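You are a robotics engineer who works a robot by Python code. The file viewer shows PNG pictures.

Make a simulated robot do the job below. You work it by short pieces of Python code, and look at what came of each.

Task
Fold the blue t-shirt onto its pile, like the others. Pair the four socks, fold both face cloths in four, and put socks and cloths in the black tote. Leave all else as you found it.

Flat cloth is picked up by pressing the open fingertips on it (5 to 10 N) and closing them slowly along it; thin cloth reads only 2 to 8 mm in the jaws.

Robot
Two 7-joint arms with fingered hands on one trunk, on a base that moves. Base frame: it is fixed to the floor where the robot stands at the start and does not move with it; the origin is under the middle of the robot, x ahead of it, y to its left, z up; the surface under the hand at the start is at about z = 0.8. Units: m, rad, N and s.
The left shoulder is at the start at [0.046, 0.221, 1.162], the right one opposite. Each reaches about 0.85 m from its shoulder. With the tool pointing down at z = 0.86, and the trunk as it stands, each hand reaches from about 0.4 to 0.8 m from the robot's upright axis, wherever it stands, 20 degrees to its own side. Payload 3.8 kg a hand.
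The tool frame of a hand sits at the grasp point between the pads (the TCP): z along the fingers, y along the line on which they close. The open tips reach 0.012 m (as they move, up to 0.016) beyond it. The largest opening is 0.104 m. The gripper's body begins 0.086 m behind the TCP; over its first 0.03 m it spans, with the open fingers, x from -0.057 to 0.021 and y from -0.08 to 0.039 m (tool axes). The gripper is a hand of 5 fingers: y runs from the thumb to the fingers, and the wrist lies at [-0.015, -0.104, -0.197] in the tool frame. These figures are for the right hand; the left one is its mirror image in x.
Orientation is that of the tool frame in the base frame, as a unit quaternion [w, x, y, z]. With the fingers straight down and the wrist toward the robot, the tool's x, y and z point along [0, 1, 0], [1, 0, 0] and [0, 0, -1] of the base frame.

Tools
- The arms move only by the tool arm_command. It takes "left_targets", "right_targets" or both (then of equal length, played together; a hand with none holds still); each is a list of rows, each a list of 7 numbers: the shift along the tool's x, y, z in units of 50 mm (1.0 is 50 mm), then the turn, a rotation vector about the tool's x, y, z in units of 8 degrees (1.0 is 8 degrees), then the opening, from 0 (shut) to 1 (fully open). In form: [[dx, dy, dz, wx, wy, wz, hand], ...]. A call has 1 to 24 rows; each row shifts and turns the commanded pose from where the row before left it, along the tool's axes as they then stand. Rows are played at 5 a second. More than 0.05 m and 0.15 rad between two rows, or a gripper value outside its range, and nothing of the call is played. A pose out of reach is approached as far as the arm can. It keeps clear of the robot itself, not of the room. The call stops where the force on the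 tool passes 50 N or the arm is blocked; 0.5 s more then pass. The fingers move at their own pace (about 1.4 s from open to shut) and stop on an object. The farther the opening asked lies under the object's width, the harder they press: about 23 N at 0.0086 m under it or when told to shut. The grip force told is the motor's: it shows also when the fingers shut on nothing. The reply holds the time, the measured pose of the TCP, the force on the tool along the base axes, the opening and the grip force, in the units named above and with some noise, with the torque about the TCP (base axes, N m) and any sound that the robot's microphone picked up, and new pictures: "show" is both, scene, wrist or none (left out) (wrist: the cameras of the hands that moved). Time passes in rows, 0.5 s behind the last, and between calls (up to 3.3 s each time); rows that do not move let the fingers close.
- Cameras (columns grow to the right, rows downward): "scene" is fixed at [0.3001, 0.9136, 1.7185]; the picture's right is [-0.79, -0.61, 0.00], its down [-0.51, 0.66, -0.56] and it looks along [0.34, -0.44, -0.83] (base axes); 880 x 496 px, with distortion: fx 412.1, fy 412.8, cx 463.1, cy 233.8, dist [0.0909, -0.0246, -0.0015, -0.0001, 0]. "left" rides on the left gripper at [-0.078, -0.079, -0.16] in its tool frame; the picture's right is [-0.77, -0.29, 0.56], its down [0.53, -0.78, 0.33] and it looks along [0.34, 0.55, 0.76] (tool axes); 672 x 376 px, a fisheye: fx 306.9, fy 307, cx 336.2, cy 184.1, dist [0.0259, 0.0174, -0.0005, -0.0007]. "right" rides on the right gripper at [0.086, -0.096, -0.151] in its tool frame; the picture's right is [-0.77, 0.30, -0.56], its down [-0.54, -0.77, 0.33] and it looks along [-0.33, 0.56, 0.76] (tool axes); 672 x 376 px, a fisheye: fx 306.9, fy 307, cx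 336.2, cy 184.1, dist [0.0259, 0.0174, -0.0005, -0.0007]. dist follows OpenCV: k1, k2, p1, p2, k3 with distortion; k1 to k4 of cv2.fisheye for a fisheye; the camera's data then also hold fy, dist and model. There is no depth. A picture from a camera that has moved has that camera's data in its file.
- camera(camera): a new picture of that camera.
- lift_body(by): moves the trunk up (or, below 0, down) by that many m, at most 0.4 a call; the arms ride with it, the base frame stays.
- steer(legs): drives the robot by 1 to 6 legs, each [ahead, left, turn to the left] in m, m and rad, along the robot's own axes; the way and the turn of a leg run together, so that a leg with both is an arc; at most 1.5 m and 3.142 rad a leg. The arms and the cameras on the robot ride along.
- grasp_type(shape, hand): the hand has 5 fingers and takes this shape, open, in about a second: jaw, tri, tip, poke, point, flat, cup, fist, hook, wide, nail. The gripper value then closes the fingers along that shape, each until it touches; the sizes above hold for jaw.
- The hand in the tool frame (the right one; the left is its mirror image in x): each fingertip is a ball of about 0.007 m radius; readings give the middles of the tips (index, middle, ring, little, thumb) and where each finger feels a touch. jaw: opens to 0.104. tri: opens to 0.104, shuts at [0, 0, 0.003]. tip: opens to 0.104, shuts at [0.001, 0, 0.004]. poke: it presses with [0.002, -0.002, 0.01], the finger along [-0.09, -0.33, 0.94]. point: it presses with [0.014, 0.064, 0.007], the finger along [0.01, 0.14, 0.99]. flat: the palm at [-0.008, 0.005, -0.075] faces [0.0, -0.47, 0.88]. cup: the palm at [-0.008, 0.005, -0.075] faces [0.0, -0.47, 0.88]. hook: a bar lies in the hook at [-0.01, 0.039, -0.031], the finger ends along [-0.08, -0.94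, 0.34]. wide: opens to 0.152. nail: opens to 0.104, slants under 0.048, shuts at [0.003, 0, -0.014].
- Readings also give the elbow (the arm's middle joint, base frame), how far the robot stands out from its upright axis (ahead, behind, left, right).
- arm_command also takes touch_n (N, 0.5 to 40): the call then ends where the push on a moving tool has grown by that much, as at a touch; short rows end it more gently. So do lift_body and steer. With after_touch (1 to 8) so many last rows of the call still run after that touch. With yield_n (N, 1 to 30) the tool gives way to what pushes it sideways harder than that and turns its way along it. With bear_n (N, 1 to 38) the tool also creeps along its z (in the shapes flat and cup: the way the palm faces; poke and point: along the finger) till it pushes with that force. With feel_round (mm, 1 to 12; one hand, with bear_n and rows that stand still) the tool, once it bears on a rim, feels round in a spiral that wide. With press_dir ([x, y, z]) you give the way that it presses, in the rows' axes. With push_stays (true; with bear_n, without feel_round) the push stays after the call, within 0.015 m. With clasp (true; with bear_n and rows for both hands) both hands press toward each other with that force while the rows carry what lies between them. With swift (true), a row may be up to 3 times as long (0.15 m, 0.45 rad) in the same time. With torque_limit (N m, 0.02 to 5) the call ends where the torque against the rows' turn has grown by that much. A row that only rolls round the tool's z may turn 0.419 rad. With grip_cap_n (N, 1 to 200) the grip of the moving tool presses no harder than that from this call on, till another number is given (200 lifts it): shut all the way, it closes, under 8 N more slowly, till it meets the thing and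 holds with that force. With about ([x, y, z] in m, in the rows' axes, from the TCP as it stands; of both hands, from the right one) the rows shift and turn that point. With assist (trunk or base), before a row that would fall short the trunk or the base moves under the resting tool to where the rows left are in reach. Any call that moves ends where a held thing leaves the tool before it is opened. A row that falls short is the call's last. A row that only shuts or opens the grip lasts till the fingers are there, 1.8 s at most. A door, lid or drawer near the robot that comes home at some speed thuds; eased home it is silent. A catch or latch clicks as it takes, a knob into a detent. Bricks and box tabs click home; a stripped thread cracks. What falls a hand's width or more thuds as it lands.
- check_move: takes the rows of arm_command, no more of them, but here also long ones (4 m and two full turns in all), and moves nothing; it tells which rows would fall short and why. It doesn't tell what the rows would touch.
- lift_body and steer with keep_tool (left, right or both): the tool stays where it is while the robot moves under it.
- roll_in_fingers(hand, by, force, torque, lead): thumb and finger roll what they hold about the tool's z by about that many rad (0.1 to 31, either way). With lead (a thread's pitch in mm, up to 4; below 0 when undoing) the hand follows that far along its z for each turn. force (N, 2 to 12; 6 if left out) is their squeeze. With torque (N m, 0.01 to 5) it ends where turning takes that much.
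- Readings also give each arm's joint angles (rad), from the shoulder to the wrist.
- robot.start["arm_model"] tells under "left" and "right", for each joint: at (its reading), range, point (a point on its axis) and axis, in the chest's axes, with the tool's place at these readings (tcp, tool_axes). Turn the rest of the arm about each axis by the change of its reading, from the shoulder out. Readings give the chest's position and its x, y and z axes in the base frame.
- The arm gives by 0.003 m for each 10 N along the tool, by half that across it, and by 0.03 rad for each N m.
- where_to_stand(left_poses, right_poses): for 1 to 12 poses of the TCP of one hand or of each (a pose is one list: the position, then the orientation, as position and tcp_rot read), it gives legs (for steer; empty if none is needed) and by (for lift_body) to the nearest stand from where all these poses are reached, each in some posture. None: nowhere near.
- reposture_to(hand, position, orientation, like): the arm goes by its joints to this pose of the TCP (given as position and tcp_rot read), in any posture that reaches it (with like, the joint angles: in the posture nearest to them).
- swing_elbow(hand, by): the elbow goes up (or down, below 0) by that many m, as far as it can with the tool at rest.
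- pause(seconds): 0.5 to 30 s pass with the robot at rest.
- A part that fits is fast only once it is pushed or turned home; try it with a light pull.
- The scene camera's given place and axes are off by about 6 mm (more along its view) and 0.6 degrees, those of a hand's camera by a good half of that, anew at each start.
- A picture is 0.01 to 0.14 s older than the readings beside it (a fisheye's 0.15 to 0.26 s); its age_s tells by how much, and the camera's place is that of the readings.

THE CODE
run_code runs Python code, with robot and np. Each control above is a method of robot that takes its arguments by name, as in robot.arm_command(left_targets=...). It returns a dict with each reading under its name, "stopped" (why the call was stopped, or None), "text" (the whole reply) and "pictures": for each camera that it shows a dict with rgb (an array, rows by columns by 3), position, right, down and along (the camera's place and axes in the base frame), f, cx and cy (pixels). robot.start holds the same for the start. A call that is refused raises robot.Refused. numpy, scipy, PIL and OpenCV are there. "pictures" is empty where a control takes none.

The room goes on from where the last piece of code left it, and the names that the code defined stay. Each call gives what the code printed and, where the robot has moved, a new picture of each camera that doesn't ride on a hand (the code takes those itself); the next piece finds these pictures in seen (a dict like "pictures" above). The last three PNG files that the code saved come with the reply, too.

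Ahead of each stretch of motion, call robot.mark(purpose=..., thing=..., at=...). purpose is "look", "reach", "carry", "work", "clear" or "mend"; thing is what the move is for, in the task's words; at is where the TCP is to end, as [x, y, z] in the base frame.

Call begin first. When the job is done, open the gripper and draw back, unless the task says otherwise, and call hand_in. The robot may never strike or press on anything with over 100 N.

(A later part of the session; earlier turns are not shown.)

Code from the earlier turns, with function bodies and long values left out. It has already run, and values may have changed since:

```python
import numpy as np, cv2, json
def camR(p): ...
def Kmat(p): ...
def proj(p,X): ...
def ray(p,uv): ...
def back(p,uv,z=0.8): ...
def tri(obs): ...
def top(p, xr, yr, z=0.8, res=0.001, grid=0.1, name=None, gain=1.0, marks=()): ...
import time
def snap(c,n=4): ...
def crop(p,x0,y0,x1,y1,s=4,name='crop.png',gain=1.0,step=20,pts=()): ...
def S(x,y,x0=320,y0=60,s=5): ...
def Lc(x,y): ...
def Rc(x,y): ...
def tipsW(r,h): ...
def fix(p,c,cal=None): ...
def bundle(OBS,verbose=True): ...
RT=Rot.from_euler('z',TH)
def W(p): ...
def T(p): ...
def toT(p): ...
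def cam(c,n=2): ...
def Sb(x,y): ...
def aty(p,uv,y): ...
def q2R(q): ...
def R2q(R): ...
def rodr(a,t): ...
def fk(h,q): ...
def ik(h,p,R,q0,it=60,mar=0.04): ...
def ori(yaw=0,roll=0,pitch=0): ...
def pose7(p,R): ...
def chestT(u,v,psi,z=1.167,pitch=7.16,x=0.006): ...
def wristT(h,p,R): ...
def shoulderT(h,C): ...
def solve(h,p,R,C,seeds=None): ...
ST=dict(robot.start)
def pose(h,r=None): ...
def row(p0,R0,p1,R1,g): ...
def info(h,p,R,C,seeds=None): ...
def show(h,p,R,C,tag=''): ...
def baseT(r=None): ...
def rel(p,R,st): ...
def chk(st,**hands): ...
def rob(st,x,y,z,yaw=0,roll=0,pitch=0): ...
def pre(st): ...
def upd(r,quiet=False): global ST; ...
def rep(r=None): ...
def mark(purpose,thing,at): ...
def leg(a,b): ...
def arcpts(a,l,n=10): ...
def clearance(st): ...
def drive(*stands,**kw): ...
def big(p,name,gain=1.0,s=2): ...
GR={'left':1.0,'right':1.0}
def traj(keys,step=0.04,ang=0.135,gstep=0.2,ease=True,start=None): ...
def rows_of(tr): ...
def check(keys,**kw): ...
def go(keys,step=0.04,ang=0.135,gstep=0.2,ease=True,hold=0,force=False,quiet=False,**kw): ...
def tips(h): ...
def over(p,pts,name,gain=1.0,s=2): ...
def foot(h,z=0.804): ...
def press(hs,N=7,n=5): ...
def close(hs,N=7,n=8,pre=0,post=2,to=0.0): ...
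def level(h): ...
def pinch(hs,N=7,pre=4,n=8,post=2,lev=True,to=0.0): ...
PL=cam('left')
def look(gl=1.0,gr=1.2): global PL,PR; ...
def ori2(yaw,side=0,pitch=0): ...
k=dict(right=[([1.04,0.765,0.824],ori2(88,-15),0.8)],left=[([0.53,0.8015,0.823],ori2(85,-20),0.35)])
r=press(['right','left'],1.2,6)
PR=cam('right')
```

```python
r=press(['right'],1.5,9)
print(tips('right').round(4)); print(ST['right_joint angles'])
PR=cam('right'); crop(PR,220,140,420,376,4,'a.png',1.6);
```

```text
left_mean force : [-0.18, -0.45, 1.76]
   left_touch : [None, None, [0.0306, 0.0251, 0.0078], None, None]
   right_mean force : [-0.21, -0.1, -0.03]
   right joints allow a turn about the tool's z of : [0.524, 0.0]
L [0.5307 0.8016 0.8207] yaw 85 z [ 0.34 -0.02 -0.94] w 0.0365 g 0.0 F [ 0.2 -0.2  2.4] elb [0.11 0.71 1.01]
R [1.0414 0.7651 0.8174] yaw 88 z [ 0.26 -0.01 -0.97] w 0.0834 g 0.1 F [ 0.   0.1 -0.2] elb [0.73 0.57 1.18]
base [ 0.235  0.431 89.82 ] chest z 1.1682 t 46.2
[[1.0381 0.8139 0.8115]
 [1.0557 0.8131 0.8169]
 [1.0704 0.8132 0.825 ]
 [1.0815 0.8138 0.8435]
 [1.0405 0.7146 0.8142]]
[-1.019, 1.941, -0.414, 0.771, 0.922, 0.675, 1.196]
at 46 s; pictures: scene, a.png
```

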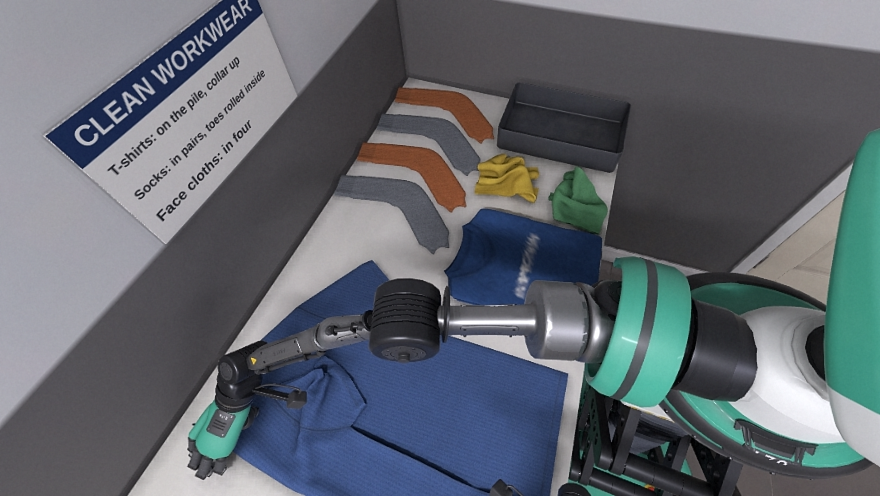

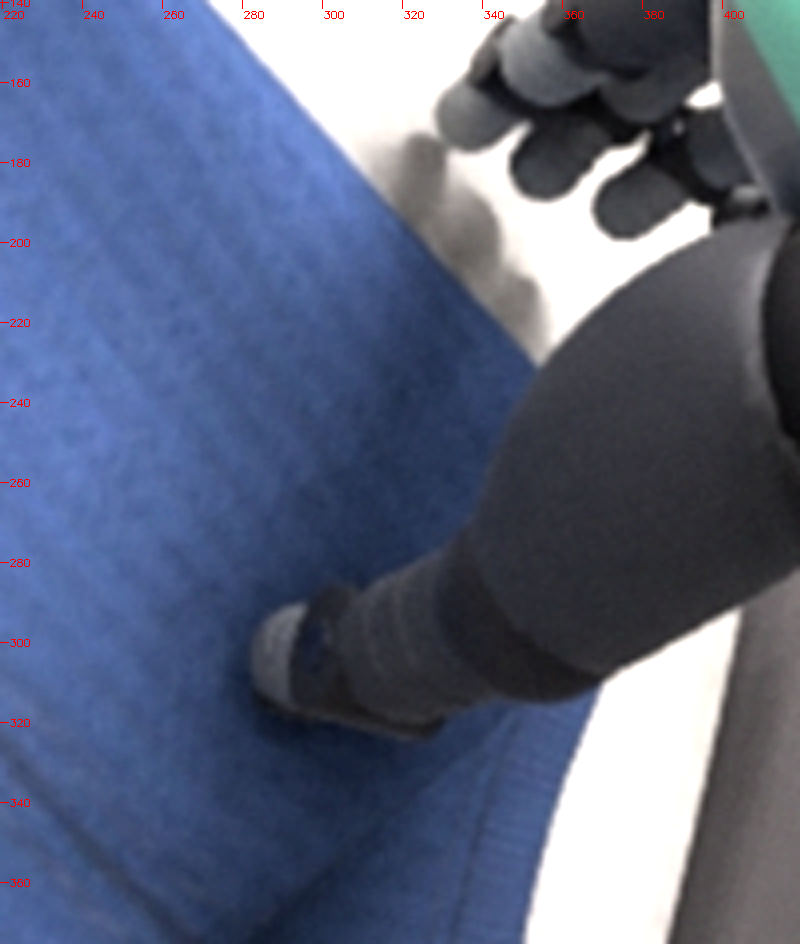

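```python
mark('work','blue t-shirt',[1.042,0.803,0.817])
r=go(dict(right=[([1.043,0.803,0.817],ori2(88,-15),0.55)]),step=0.008,gstep=0.06)
print(tips('right').round(4))
PR=cam('right'); sc=cam('scene',2)
top(PR,(0.75,1.22),(0.6,0.95),z=0.808,res=0.0006,name='a.png',gain=1.3,grid=0.05,marks=foot('right'));
top(sc,(0.38,1.25),(0.2,1.0),z=0.806,res=0.001,name='top.png',gain=1.2);
```

```text
NOT MOVED: 6 right hand would fall short: row 5 (row 5: joint 1 at its end (1 is at the shoulder); short by 0.008 m and 0.0 rad; another posture of the arm reaches the last pose; with assist the robot looks for a place from which the rows are in reach)
[[1.0381 0.8139 0.8115]
 [1.0557 0.8131 0.8169]
 [1.0704 0.8132 0.825 ]
 [1.0815 0.8138 0.8435]
 [1.0405 0.7146 0.8142]]
at 46 s; pictures: scene, a.png, top.png
```

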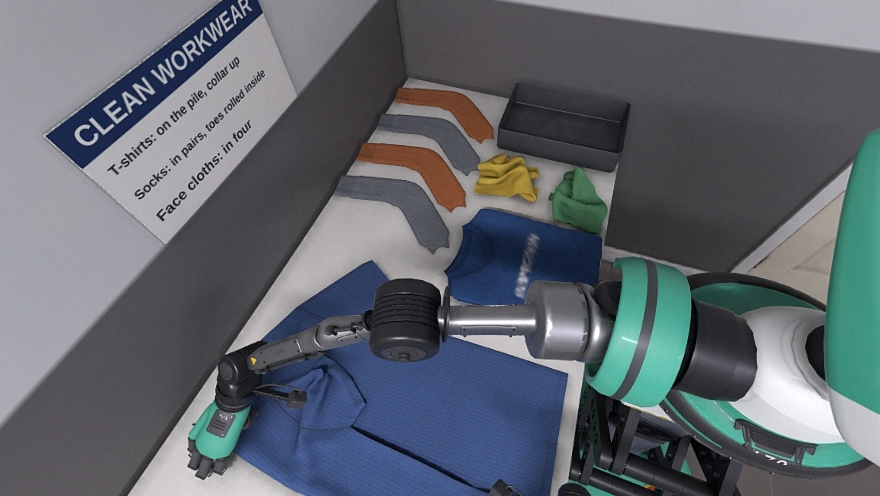

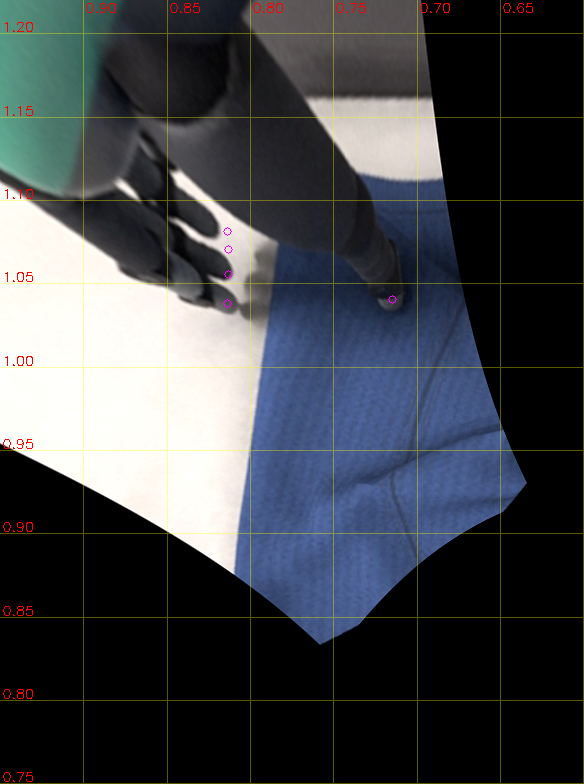

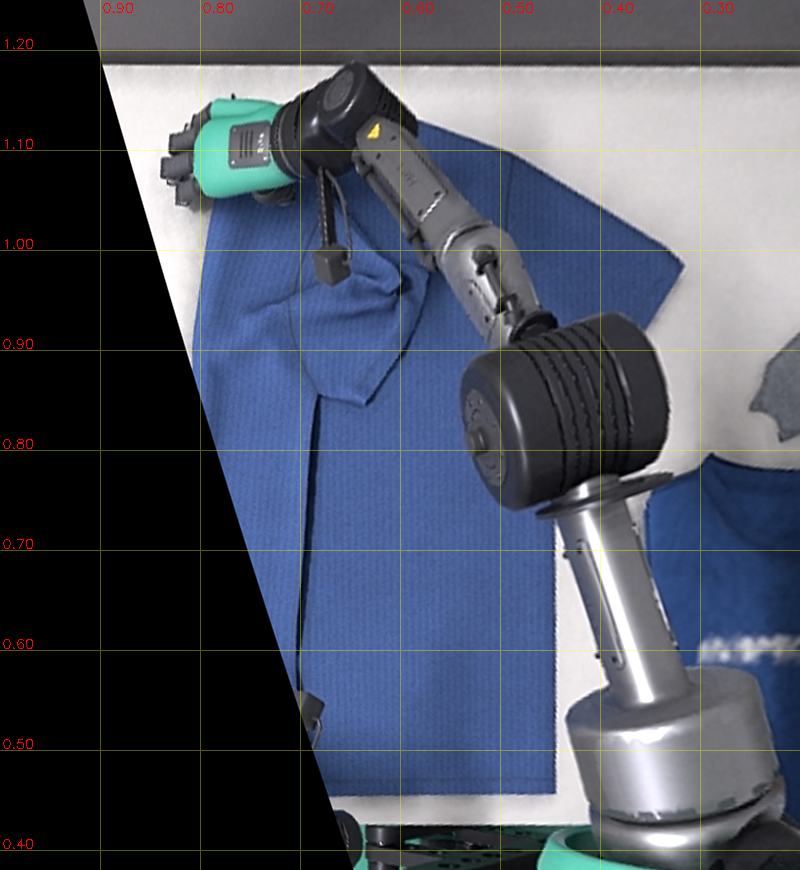

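```python
for yr,sr,u in((88,-20,1.043),(88,-25,1.043),(80,-15,1.043),(80,-22,1.04),(72,-15,1.043),(88,-15,1.025)):
    k=dict(right=[([u,0.803,0.817],ori2(yr,sr),0.55),([u,0.825,0.817],ori2(yr,sr),0.3),([u,0.83,0.90],ori2(yr,sr),0),([u,0.89,1.03],ori2(yr,sr),0)])
    n,t=check(k,step=0.02); print(yr,sr,u,n,t[:200])
print(robot.check_move(right_targets=[[0,0,0,0,0,0,0.8]])['text'])
def chestnow():
    return T(np.array(ST['chest position'])),RT.inv().as_matrix()@np.array(ST['chest axes']).T
C=chestnow()
p,R=pose('right')
for s in ([1.0,1.1,-0.9,0.8,0.9,-0.7,0.6],[2.1,1.2,-2.3,0.77,0.9,0.6,1.2],[1.2,1.1,-1.5,0.77,0.2,0.3,1.2],[0.6,1.0,0,0.77,-1.0,-0.5,1.5]):
    i=info('right',p,R,C,[np.array(s)]); print(i['q'].round(2),round(i['e'],4),i['elb'].round(2))
```

```text
88 -20 1.043 16 right hand would fall short: row 4 (row 4: joint 1 at its end (1 is at the shoulder); short by 0.007 m and 0.0 rad; another posture of the arm reaches the last pose; with assist the robot looks for a 
88 -25 1.043 16 every row is in reach
80 -15 1.043 16 right hand would fall short: row 3, 4 (row 3: joint 1 at its end (1 is at the shoulder); short by 0.004 m and 0.0 rad; no clear posture reaches the last pose from here; it does with the base 0.0 m ahe
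80 -22 1.04 16 every row is in reach
72 -15 1.043 16 every row is in reach
88 -15 1.025 16 every row is in reach
every row is in reach
right fingertips at the last pose, as now bent (base frame): [[0.707, 1.113, 0.812], [0.723, 1.119, 0.817], [0.737, 1.124, 0.825], [0.747, 1.128, 0.843], [0.742, 1.021, 0.814]]
[ 0.54  1.56 -1.09  0.78  2.71 -0.59 -1.4 ] 0.0001 [0.75 0.5  1.14]
[ 1.95  1.56 -2.53  0.78 -0.38  0.58  1.72] 0.0002 [0.75 0.5  1.15]
[ 1.42  1.56 -1.98  0.78 -0.4   0.59  1.73] 0.0002 [0.75 0.5  1.14]
[-0.97  1.6   0.35  0.77 -0.31  0.58  1.69] 0.0003 [0.75 0.5  1.15]
at 46 s; pictures: scene
```

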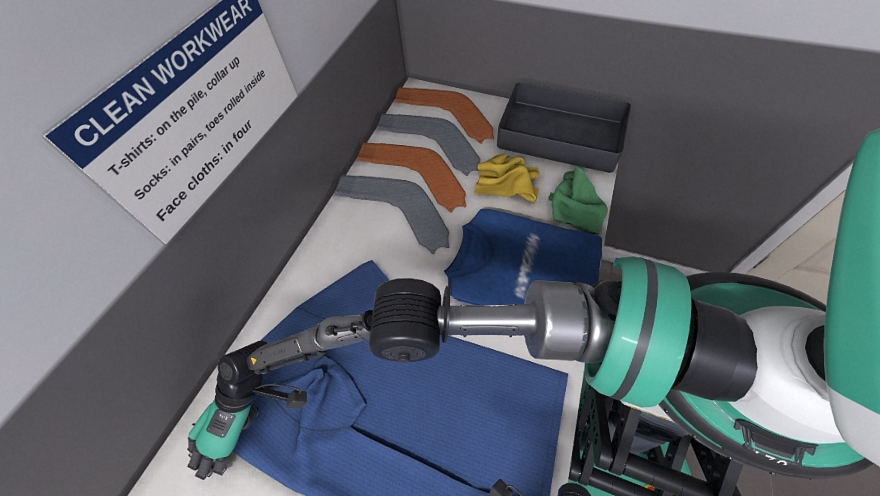

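```python
mark('work','blue t-shirt',[1.041,0.803,0.817])
r=go(dict(right=[([1.041,0.803,0.817],ori2(82,-23),0.55)]),step=0.008,gstep=0.06)
print(tips('right').round(4))
PR=cam('right'); sc=cam('scene',2)
top(PR,(0.75,1.22),(0.6,0.95),z=0.808,res=0.0006,name='a.png',gain=1.3,grid=0.05,marks=foot('right'));
top(sc,(0.38,1.25),(0.2,1.0),z=0.806,res=0.001,name='top.png',gain=1.2);
```

```text
left_touch : [None, None, [0.0312, 0.0254, 0.0076], None, None]
   right joints allow a turn about the tool's z of : [2.094, -0.175]
L [0.5304 0.8017 0.8201] yaw 85 z [ 0.33 -0.02 -0.94] w 0.0365 g 0.0 F [-0.1 -0.7  1.3] elb [0.11 0.71 1.01]
R [1.0406 0.8027 0.8165] yaw 82 z [ 0.38 -0.06 -0.92] w 0.0570 g 0.1 F [-0.6  0.1  0.4] elb [0.72 0.59 1.19]
base [ 0.235  0.431 89.82 ] chest z 1.1682 t 47.9
[[1.0417 0.8377 0.8096]
 [1.0567 0.8352 0.8161]
 [1.0711 0.8332 0.8277]
 [1.0799 0.8352 0.844 ]
 [1.0369 0.767  0.8136]]
at 48 s; pictures: scene, a.png, top.png
```

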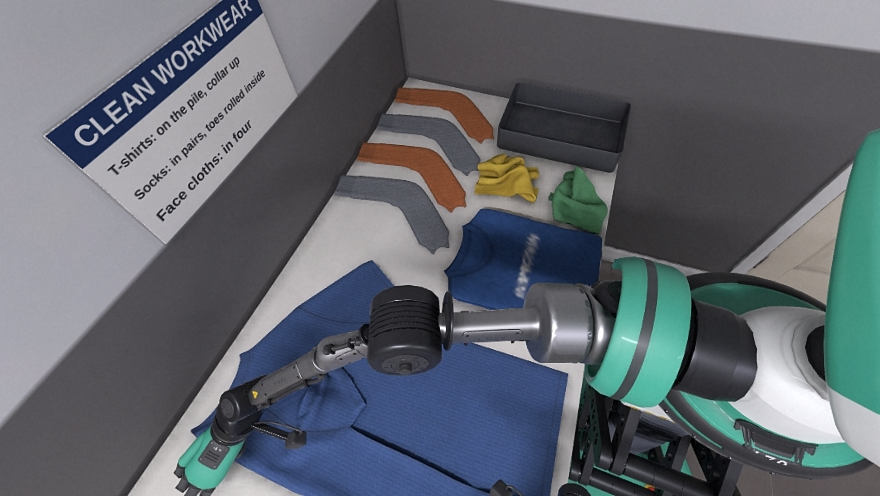

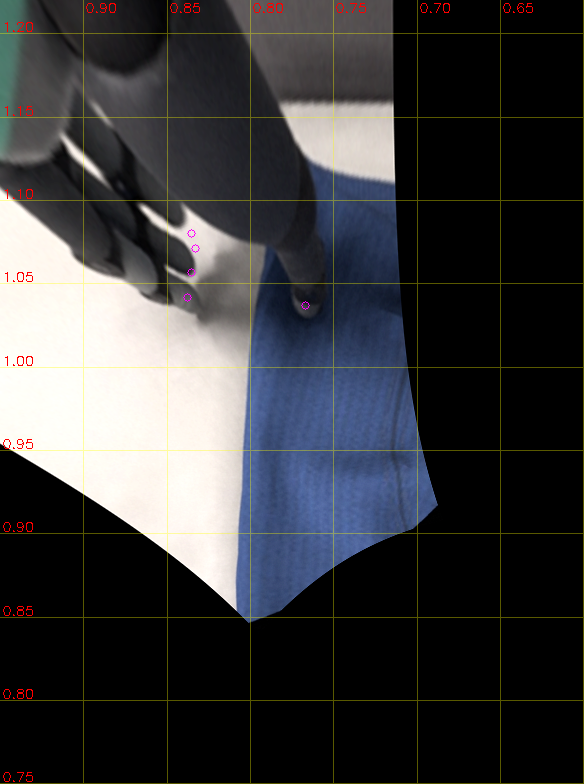

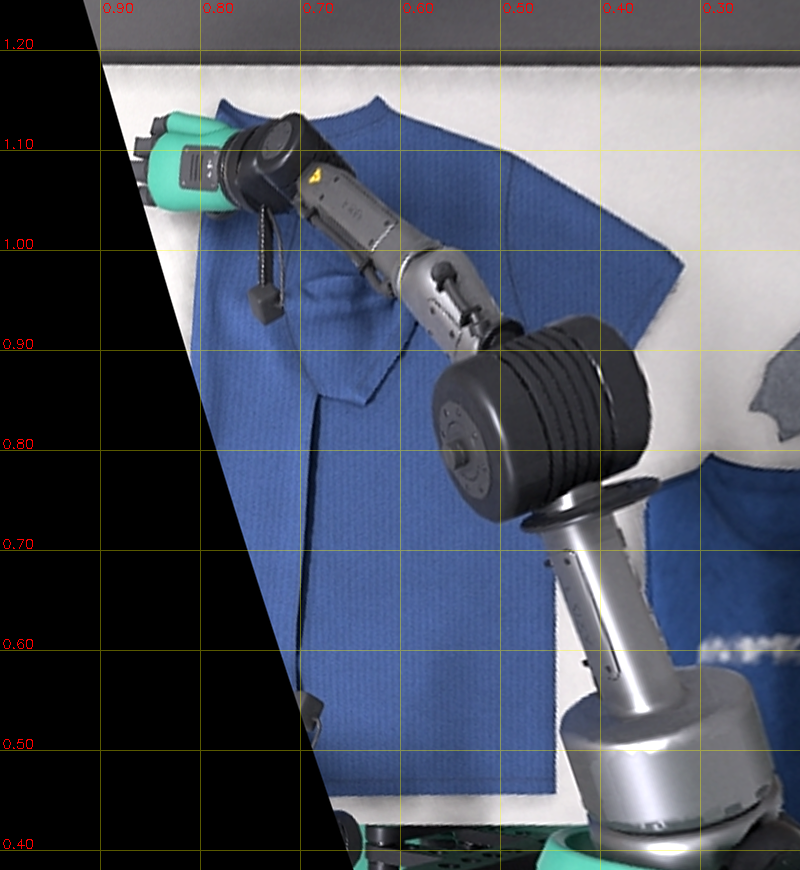

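```python
mark('mend','blue t-shirt',[1.041,0.812,0.8165])
k=dict(right=[([1.041,0.795,0.833],ori2(82,-23,1),0.7),([1.041,0.775,0.829],ori2(82,-23,2),0.8),([1.041,0.775,0.8168],ori2(82,-23,2),0.8)])
r=go(k,step=0.012,gstep=0.12,quiet=True,ease=False)
r=go(dict(right=[([1.041,0.812,0.816],ori2(82,-23,3),0.4)]),step=0.008,gstep=0.06)
print(tips('right').round(4))
PR=cam('right'); sc=cam('scene',2)
top(PR,(0.75,1.22),(0.6,0.95),z=0.808,res=0.0006,name='a.png',gain=1.3,grid=0.05,marks=foot('right'));
top(sc,(0.38,1.25),(0.2,1.0),z=0.806,res=0.001,name='top.png',gain=1.2);
```

```text
left_touch : [None, None, [0.0309, 0.0263, 0.0084], None, None]
   right joints allow a turn about the tool's z of : [2.094, -0.175]
L [0.53   0.8017 0.8203] yaw 85 z [ 0.33 -0.02 -0.94] w 0.0365 g 0.1 F [-0.1 -0.3  1. ] elb [0.11 0.71 1.01]
R [1.0406 0.8127 0.8167] yaw 82 z [ 0.4   0.   -0.92] w 0.0426 g 14.8 F [-0.8 -1.1  1.8] elb [0.73 0.57 1.19]
base [ 0.235  0.431 89.82 ] chest z 1.1682 t 51.7
[[1.0409 0.8404 0.8122]
 [1.0554 0.8388 0.8191]
 [1.0695 0.8367 0.8296]
 [1.0789 0.8366 0.8465]
 [1.0389 0.7824 0.8119]]
at 52 s; pictures: scene, a.png, top.png
```

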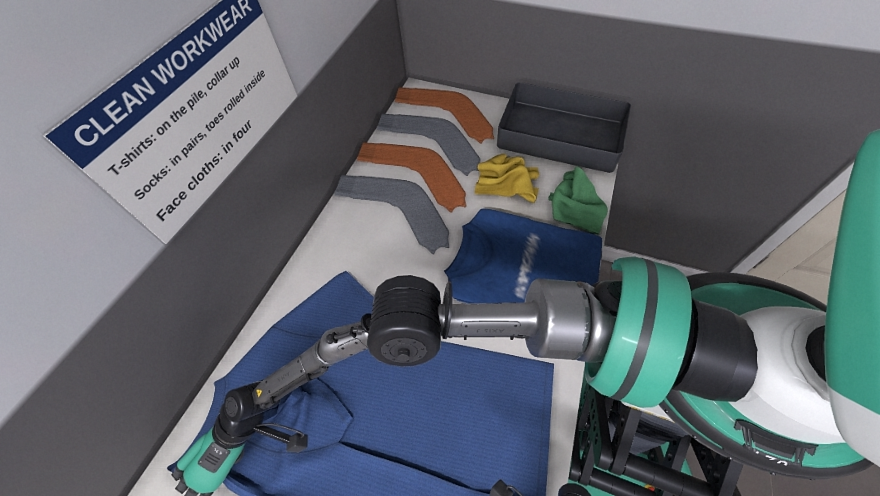

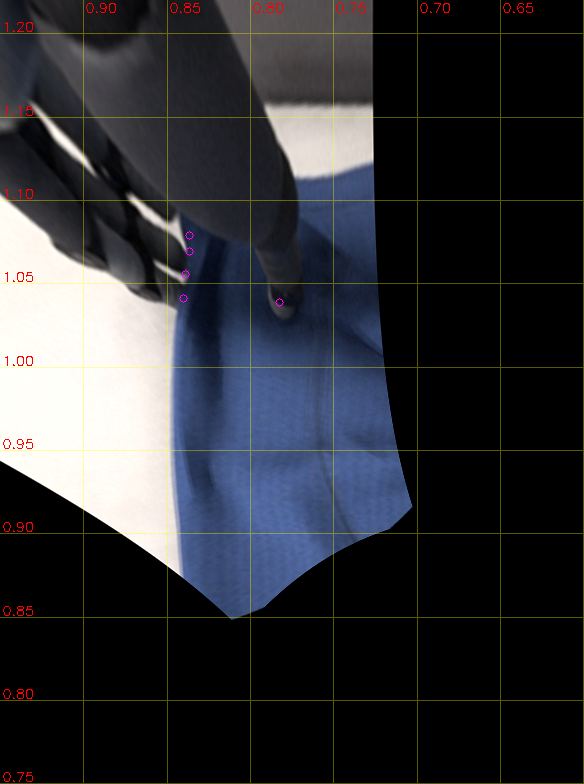

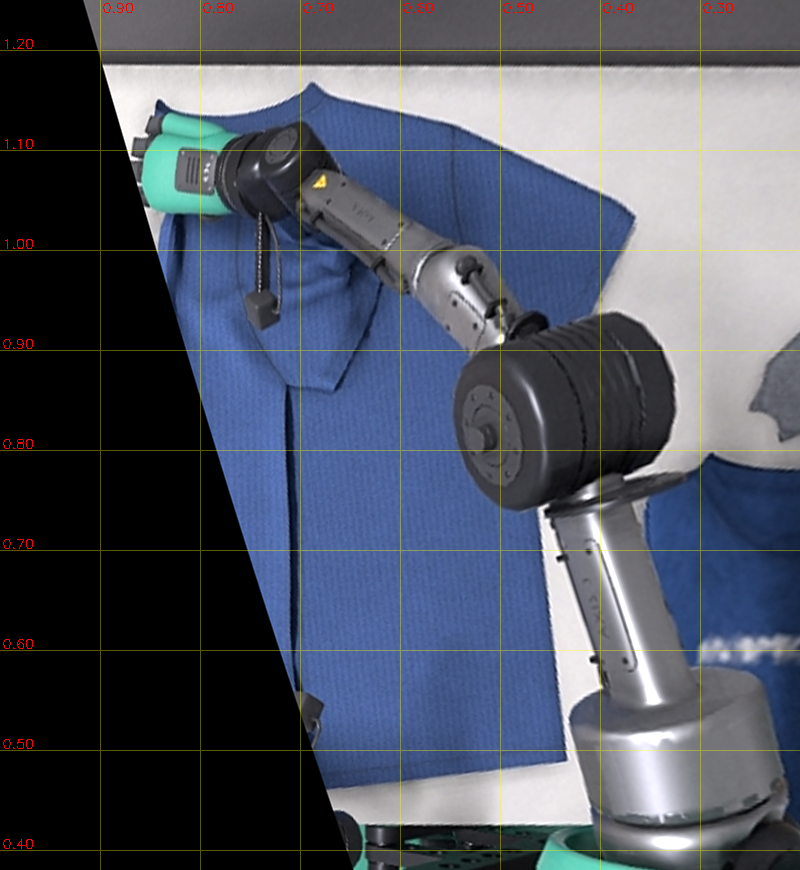

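```python
look(1.1,1.5)
top(PL,(0.42,0.9),(0.62,0.95),z=0.808,res=0.0006,name='b.png',gain=1.3,grid=0.05,marks=foot('left'));
```

```text
at 53 s; pictures: left.png, right.png, b.png
```

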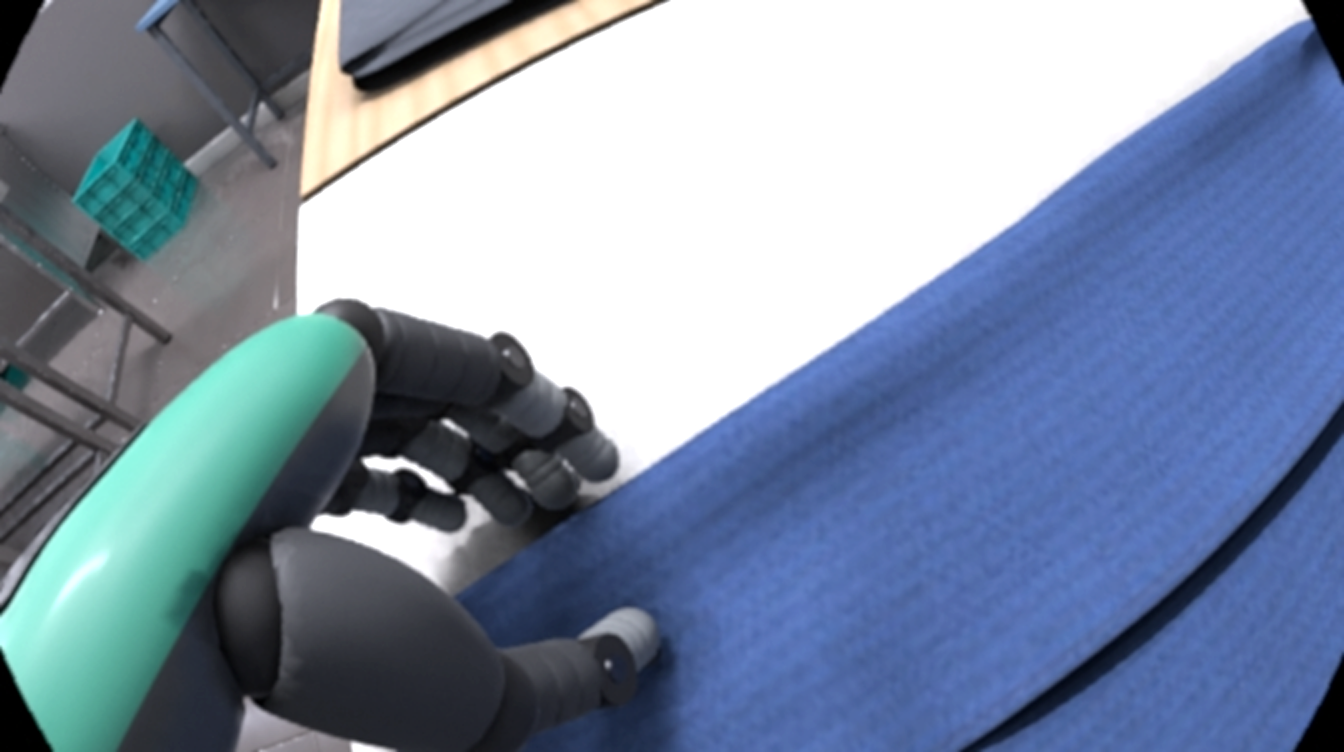

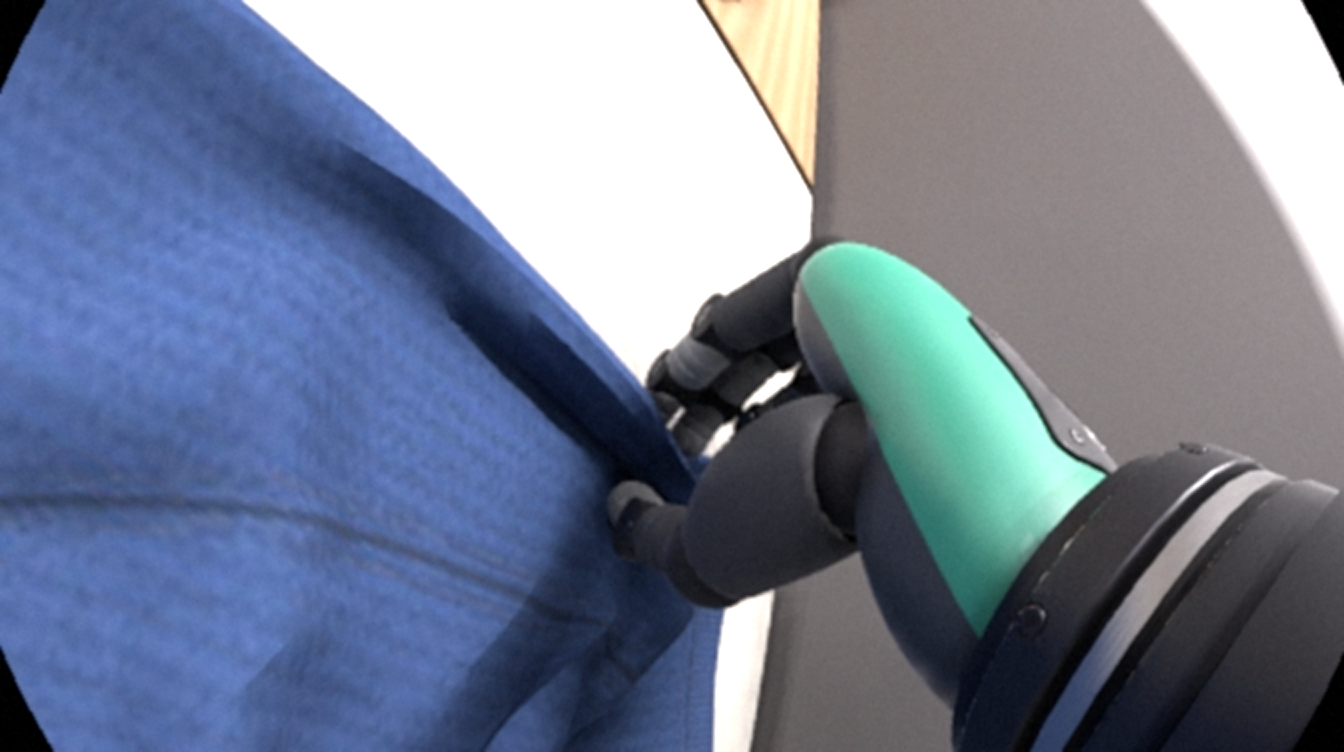

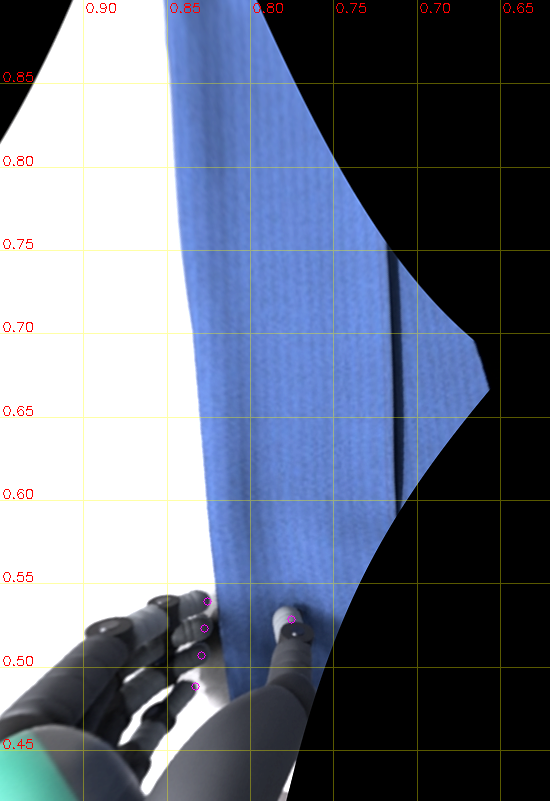

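```python
def pinch2(hs,N=7,pre=3,n=6,post=2,ang={},to=0.0,shift={}):
    kw={}
    for h in hs:
        a=ang.get(h,0); R=pose(h)[1]; d=R.inv().apply(np.array(shift.get(h,[0,0,0.]),float))/0.05/n
        kw[h+'_targets']=[[0,0,0,float(-a/8),0,0,GR[h]]]+[[0,0,0,0,0,0,GR[h]]]*(pre-1)+[[float(d[0]),float(d[1]),float(d[2]),0,0,0,float(g)] for g in np.linspace(GR[h],to,n+1)[1:]]+[[0,0,0,0,0,0,to]]*post
    r=upd(robot.arm_command(bear_n=N,**kw))
    for h in hs: GR[h]=to
    return r
mark('work','blue t-shirt',[1.041,0.812,0.815])
t=time.time(); r=pinch2(['left','right'],N=6,ang=dict(left=3.5,right=-1)); print(time.time()-t)
look(1.2,1.5); print(tips('left').round(4),tips('right').round(4))
```

```text
left_mean force : [-0.51, 1.4, 5.48]
   left_touch : [None, None, [0.0312, 0.0048, 0.0073], None, None]
   right_mean force : [-0.7, -0.15, 4.93]
   right_touch : [[0.0097, 0.011, 0.0116], None, None, None, None]
   left joints allow a turn about the tool's z of : [2.269, -0.175]
   right joints allow a turn about the tool's z of : [0.349, -0.175]
L [0.5318 0.8018 0.819 ] yaw 86 z [ 0.34  0.04 -0.94] w 0.0078 g 23.0 F [1.3 2.3 7.8] elb [0.12 0.7  1.01]
R [1.0428 0.8132 0.8142] yaw 82 z [ 0.4  -0.01 -0.92] w 0.0062 g 23.0 F [-1.   0.2  6.7] elb [0.73 0.58 1.18]
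base [ 0.235  0.431 89.82 ] chest z 1.1681 t 56.8
74.33830428123474
[[0.5407 0.8137 0.8191]
 [0.5232 0.8142 0.8135]
 [0.5064 0.8106 0.8103]
 [0.4882 0.8143 0.8159]
 [0.533  0.7984 0.8201]] [[1.041  0.8252 0.8085]
 [1.055  0.8201 0.8161]
 [1.0686 0.8141 0.8252]
 [1.0775 0.8151 0.8423]
 [1.0417 0.8078 0.8126]]
at 57 s; pictures: scene, left.png, right.png
```

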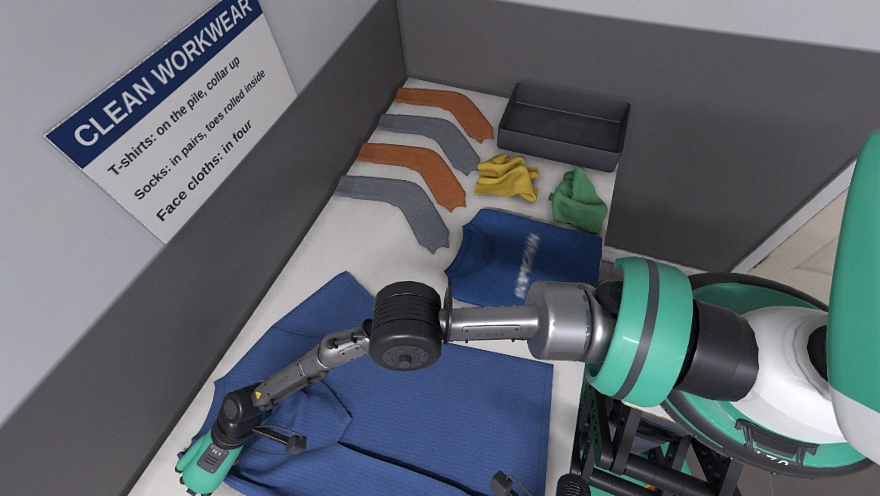

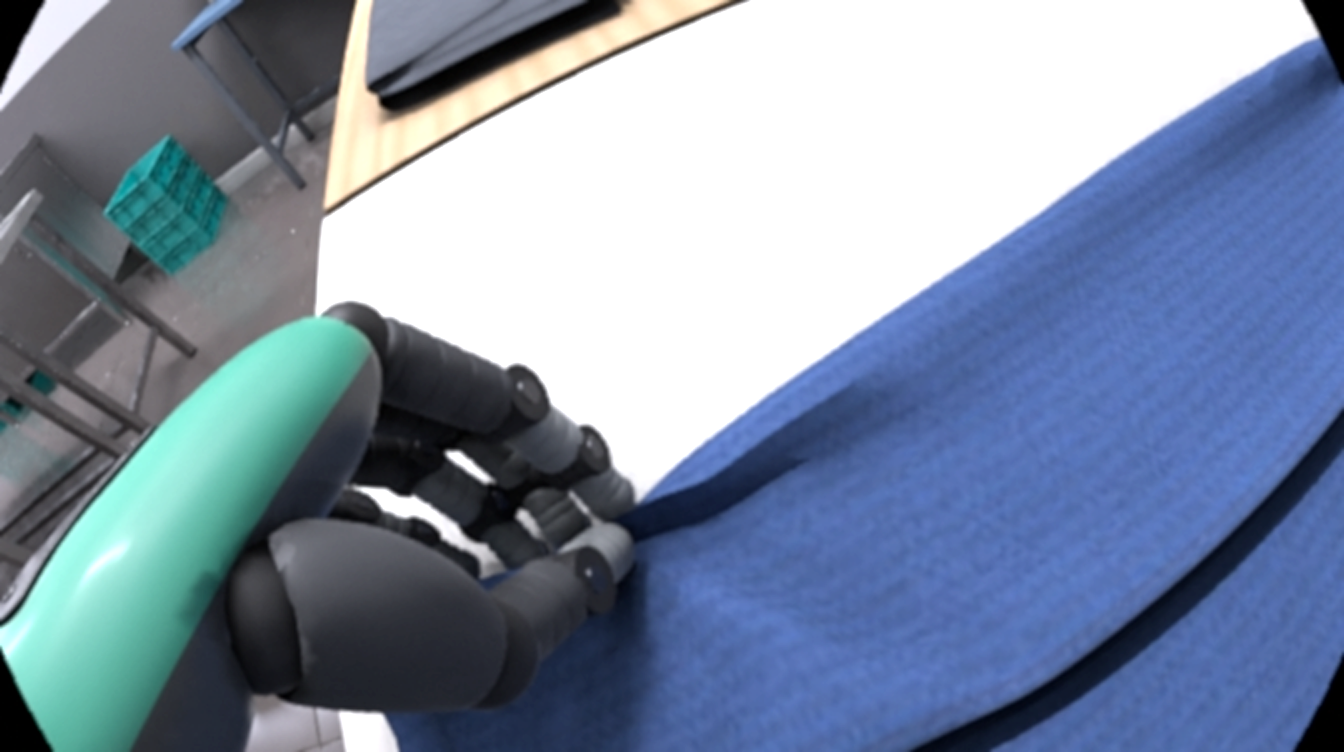

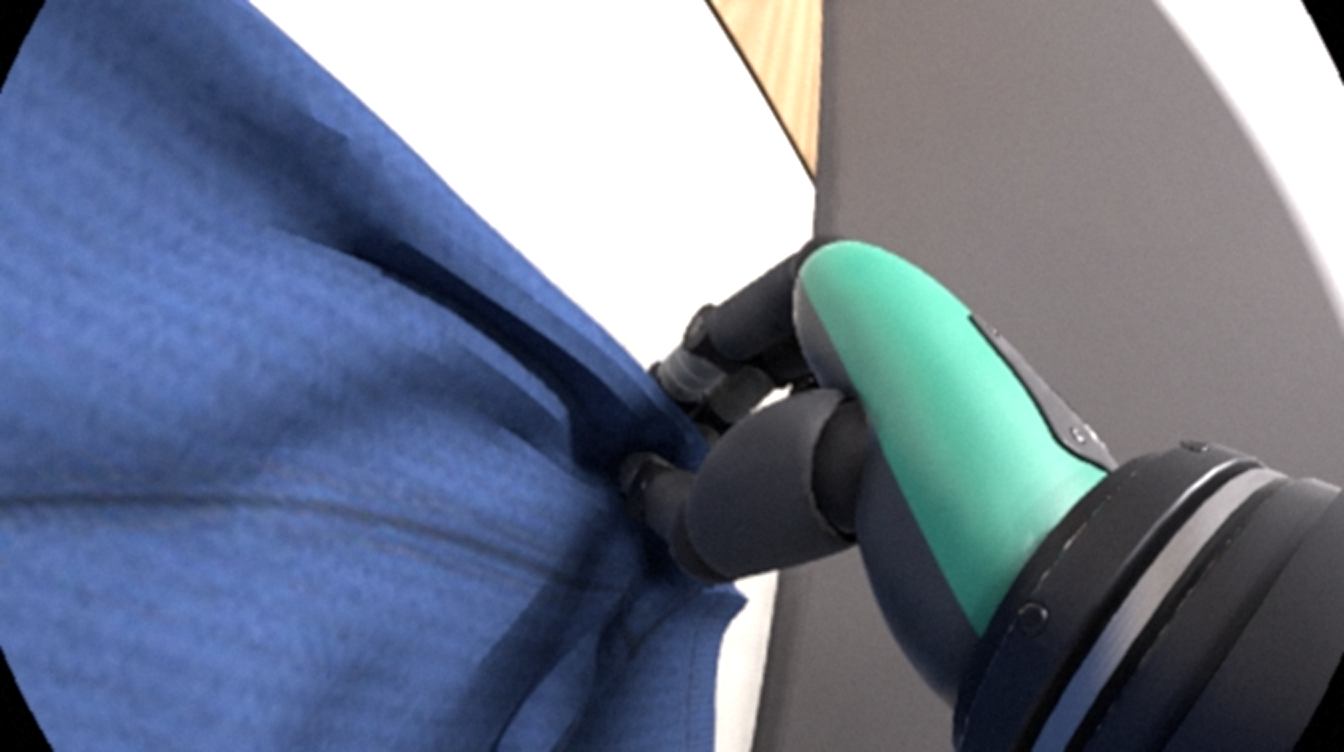

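```python
crop(PL,230,200,430,340,6,'a.png',1.8)
mark('work','blue t-shirt',[1.04,0.835,0.89])
k=dict(right=[([1.042,0.82,0.85],ori2(82,-23,0),0),([1.04,0.835,0.89],ori2(83,-23,0),0)],
       left=[([0.532,0.806,0.853],ori2(86,-20,2),0),([0.53,0.815,0.89],ori2(87,-20,0),0)])
t=time.time(); r=go(k,step=0.018); print(time.time()-t)
look(1.2,1.5)
```

```text
left joints allow a turn about the tool's z of : [1.222, -0.349]
   right joints allow a turn about the tool's z of : [1.745, -0.349]
L [0.5303 0.8154 0.8863] yaw 87 z [ 0.34 -0.02 -0.94] w 0.0030 g 10.3 F [ 0.1 -0.3 -0.8] elb [0.11 0.73 1.04]
R [1.0411 0.8341 0.8857] yaw 83 z [ 0.38 -0.05 -0.92] w 0.0035 g 10.4 F [-1.  -0.2 -0.3] elb [0.71 0.61 1.23]
base [ 0.235  0.431 89.82 ] chest z 1.1668 t 58.6
36.08498191833496
at 59 s; pictures: scene, a.png, left.png, right.png
```

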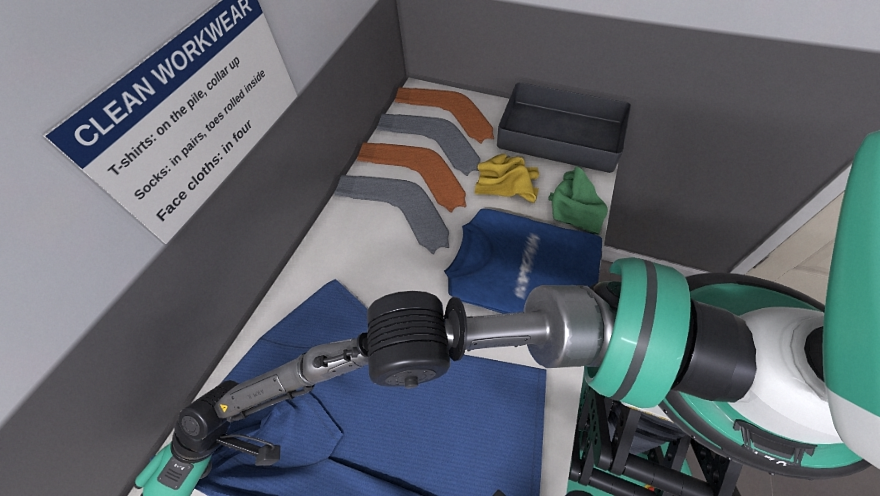

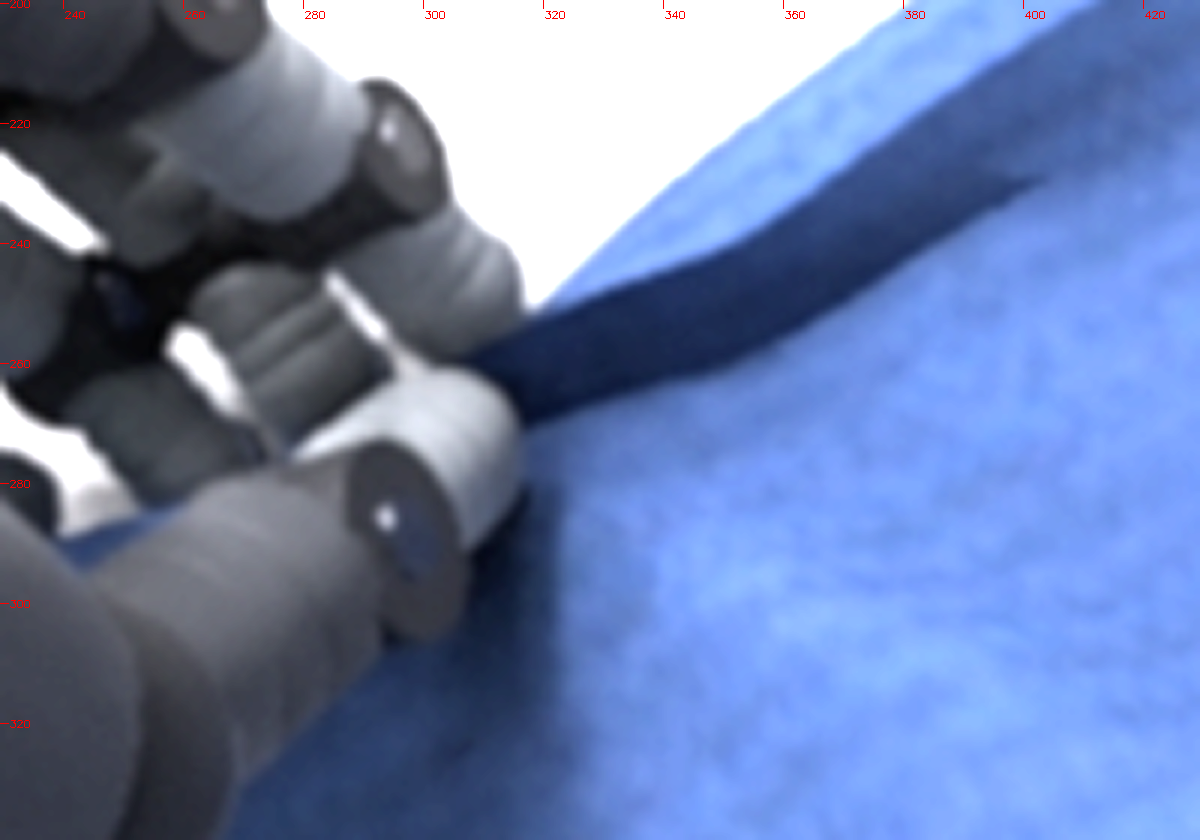

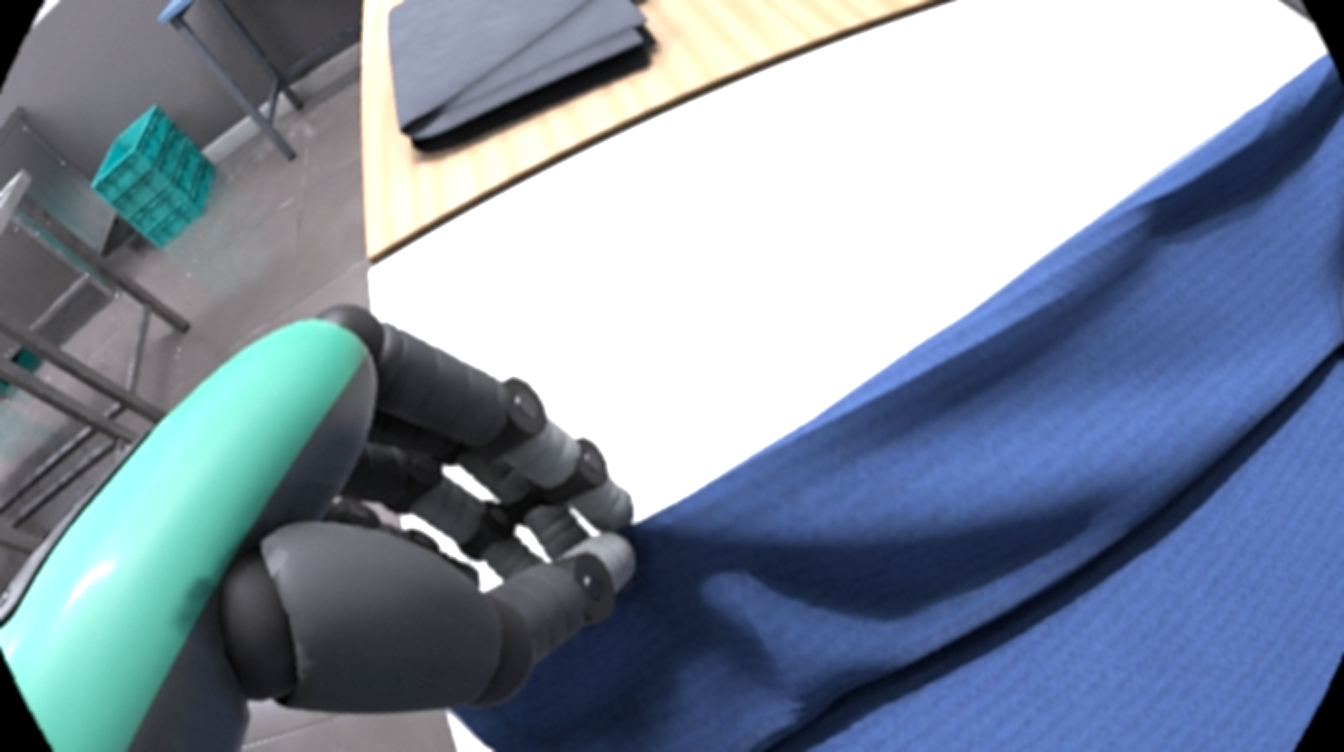

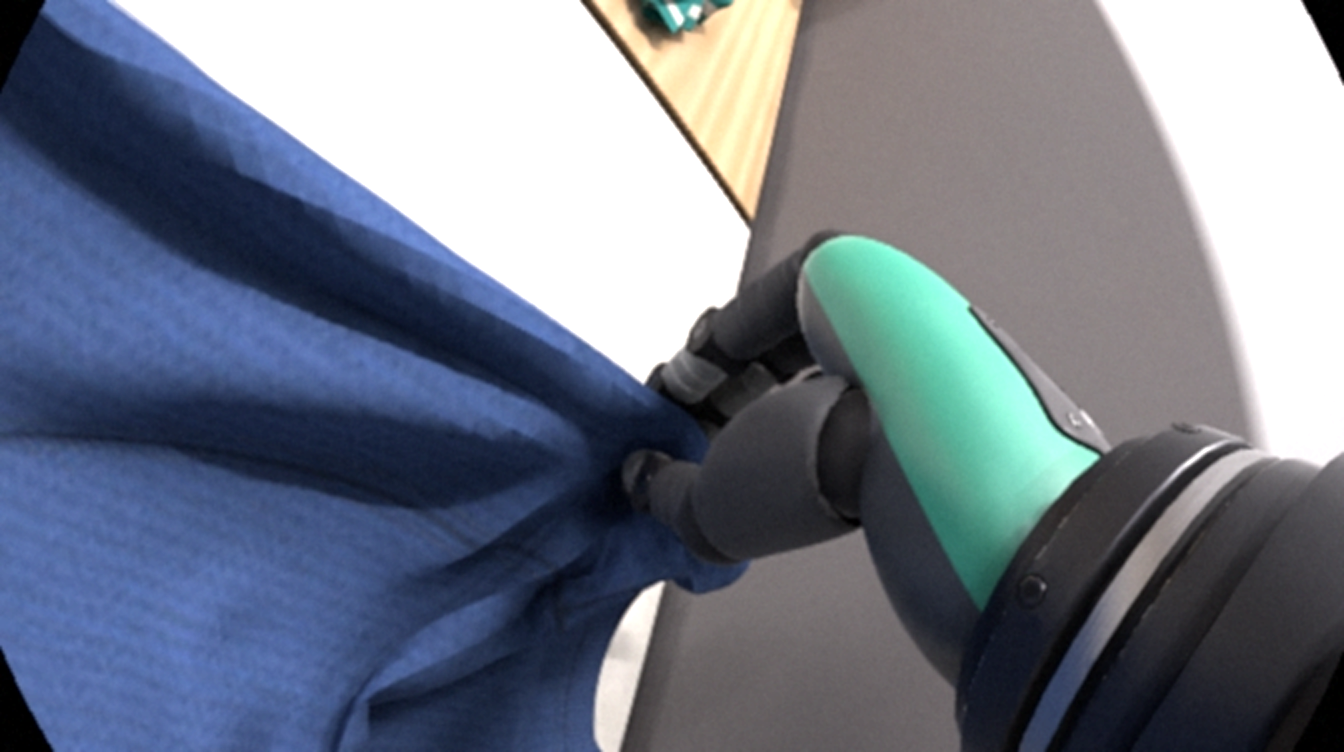

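```python
mark('work','blue t-shirt',[1.04,0.895,0.995])
k=dict(right=[([1.041,0.865,0.945],ori2(85,-23,0),0),([1.042,0.895,0.995],ori2(86,-23,0),0)],
       left=[([0.527,0.86,0.965],ori2(88,-20,0),0),([0.525,0.905,1.03],ori2(88,-20,0),0)])
t=time.time(); r=go(k,step=0.022); print(time.time()-t)
look(1.2,1.5); sc=cam('scene',2)
top(sc,(0.38,1.25),(0.2,1.0),z=0.804,res=0.001,name='top.png',gain=1.2);
```

```text
left joints allow a turn about the tool's z of : [1.92, -0.349]
   right joints allow a turn about the tool's z of : [0.698, 0.0]
L [0.5252 0.9049 1.0301] yaw 88 z [ 0.34 -0.01 -0.94] w 0.0030 g 11.0 F [ 0.3 -0.3 -1.2] elb [0.12 0.75 1.18]
R [1.0421 0.8956 0.9944] yaw 86 z [ 0.39 -0.03 -0.92] w 0.0035 g 10.4 F [-1.  -0.1 -0.6] elb [0.69 0.64 1.24]
base [ 0.235  0.431 89.82 ] chest z 1.1669 t 61.3
39.213801860809326
at 62 s; pictures: scene, left.png, right.png, top.png
```

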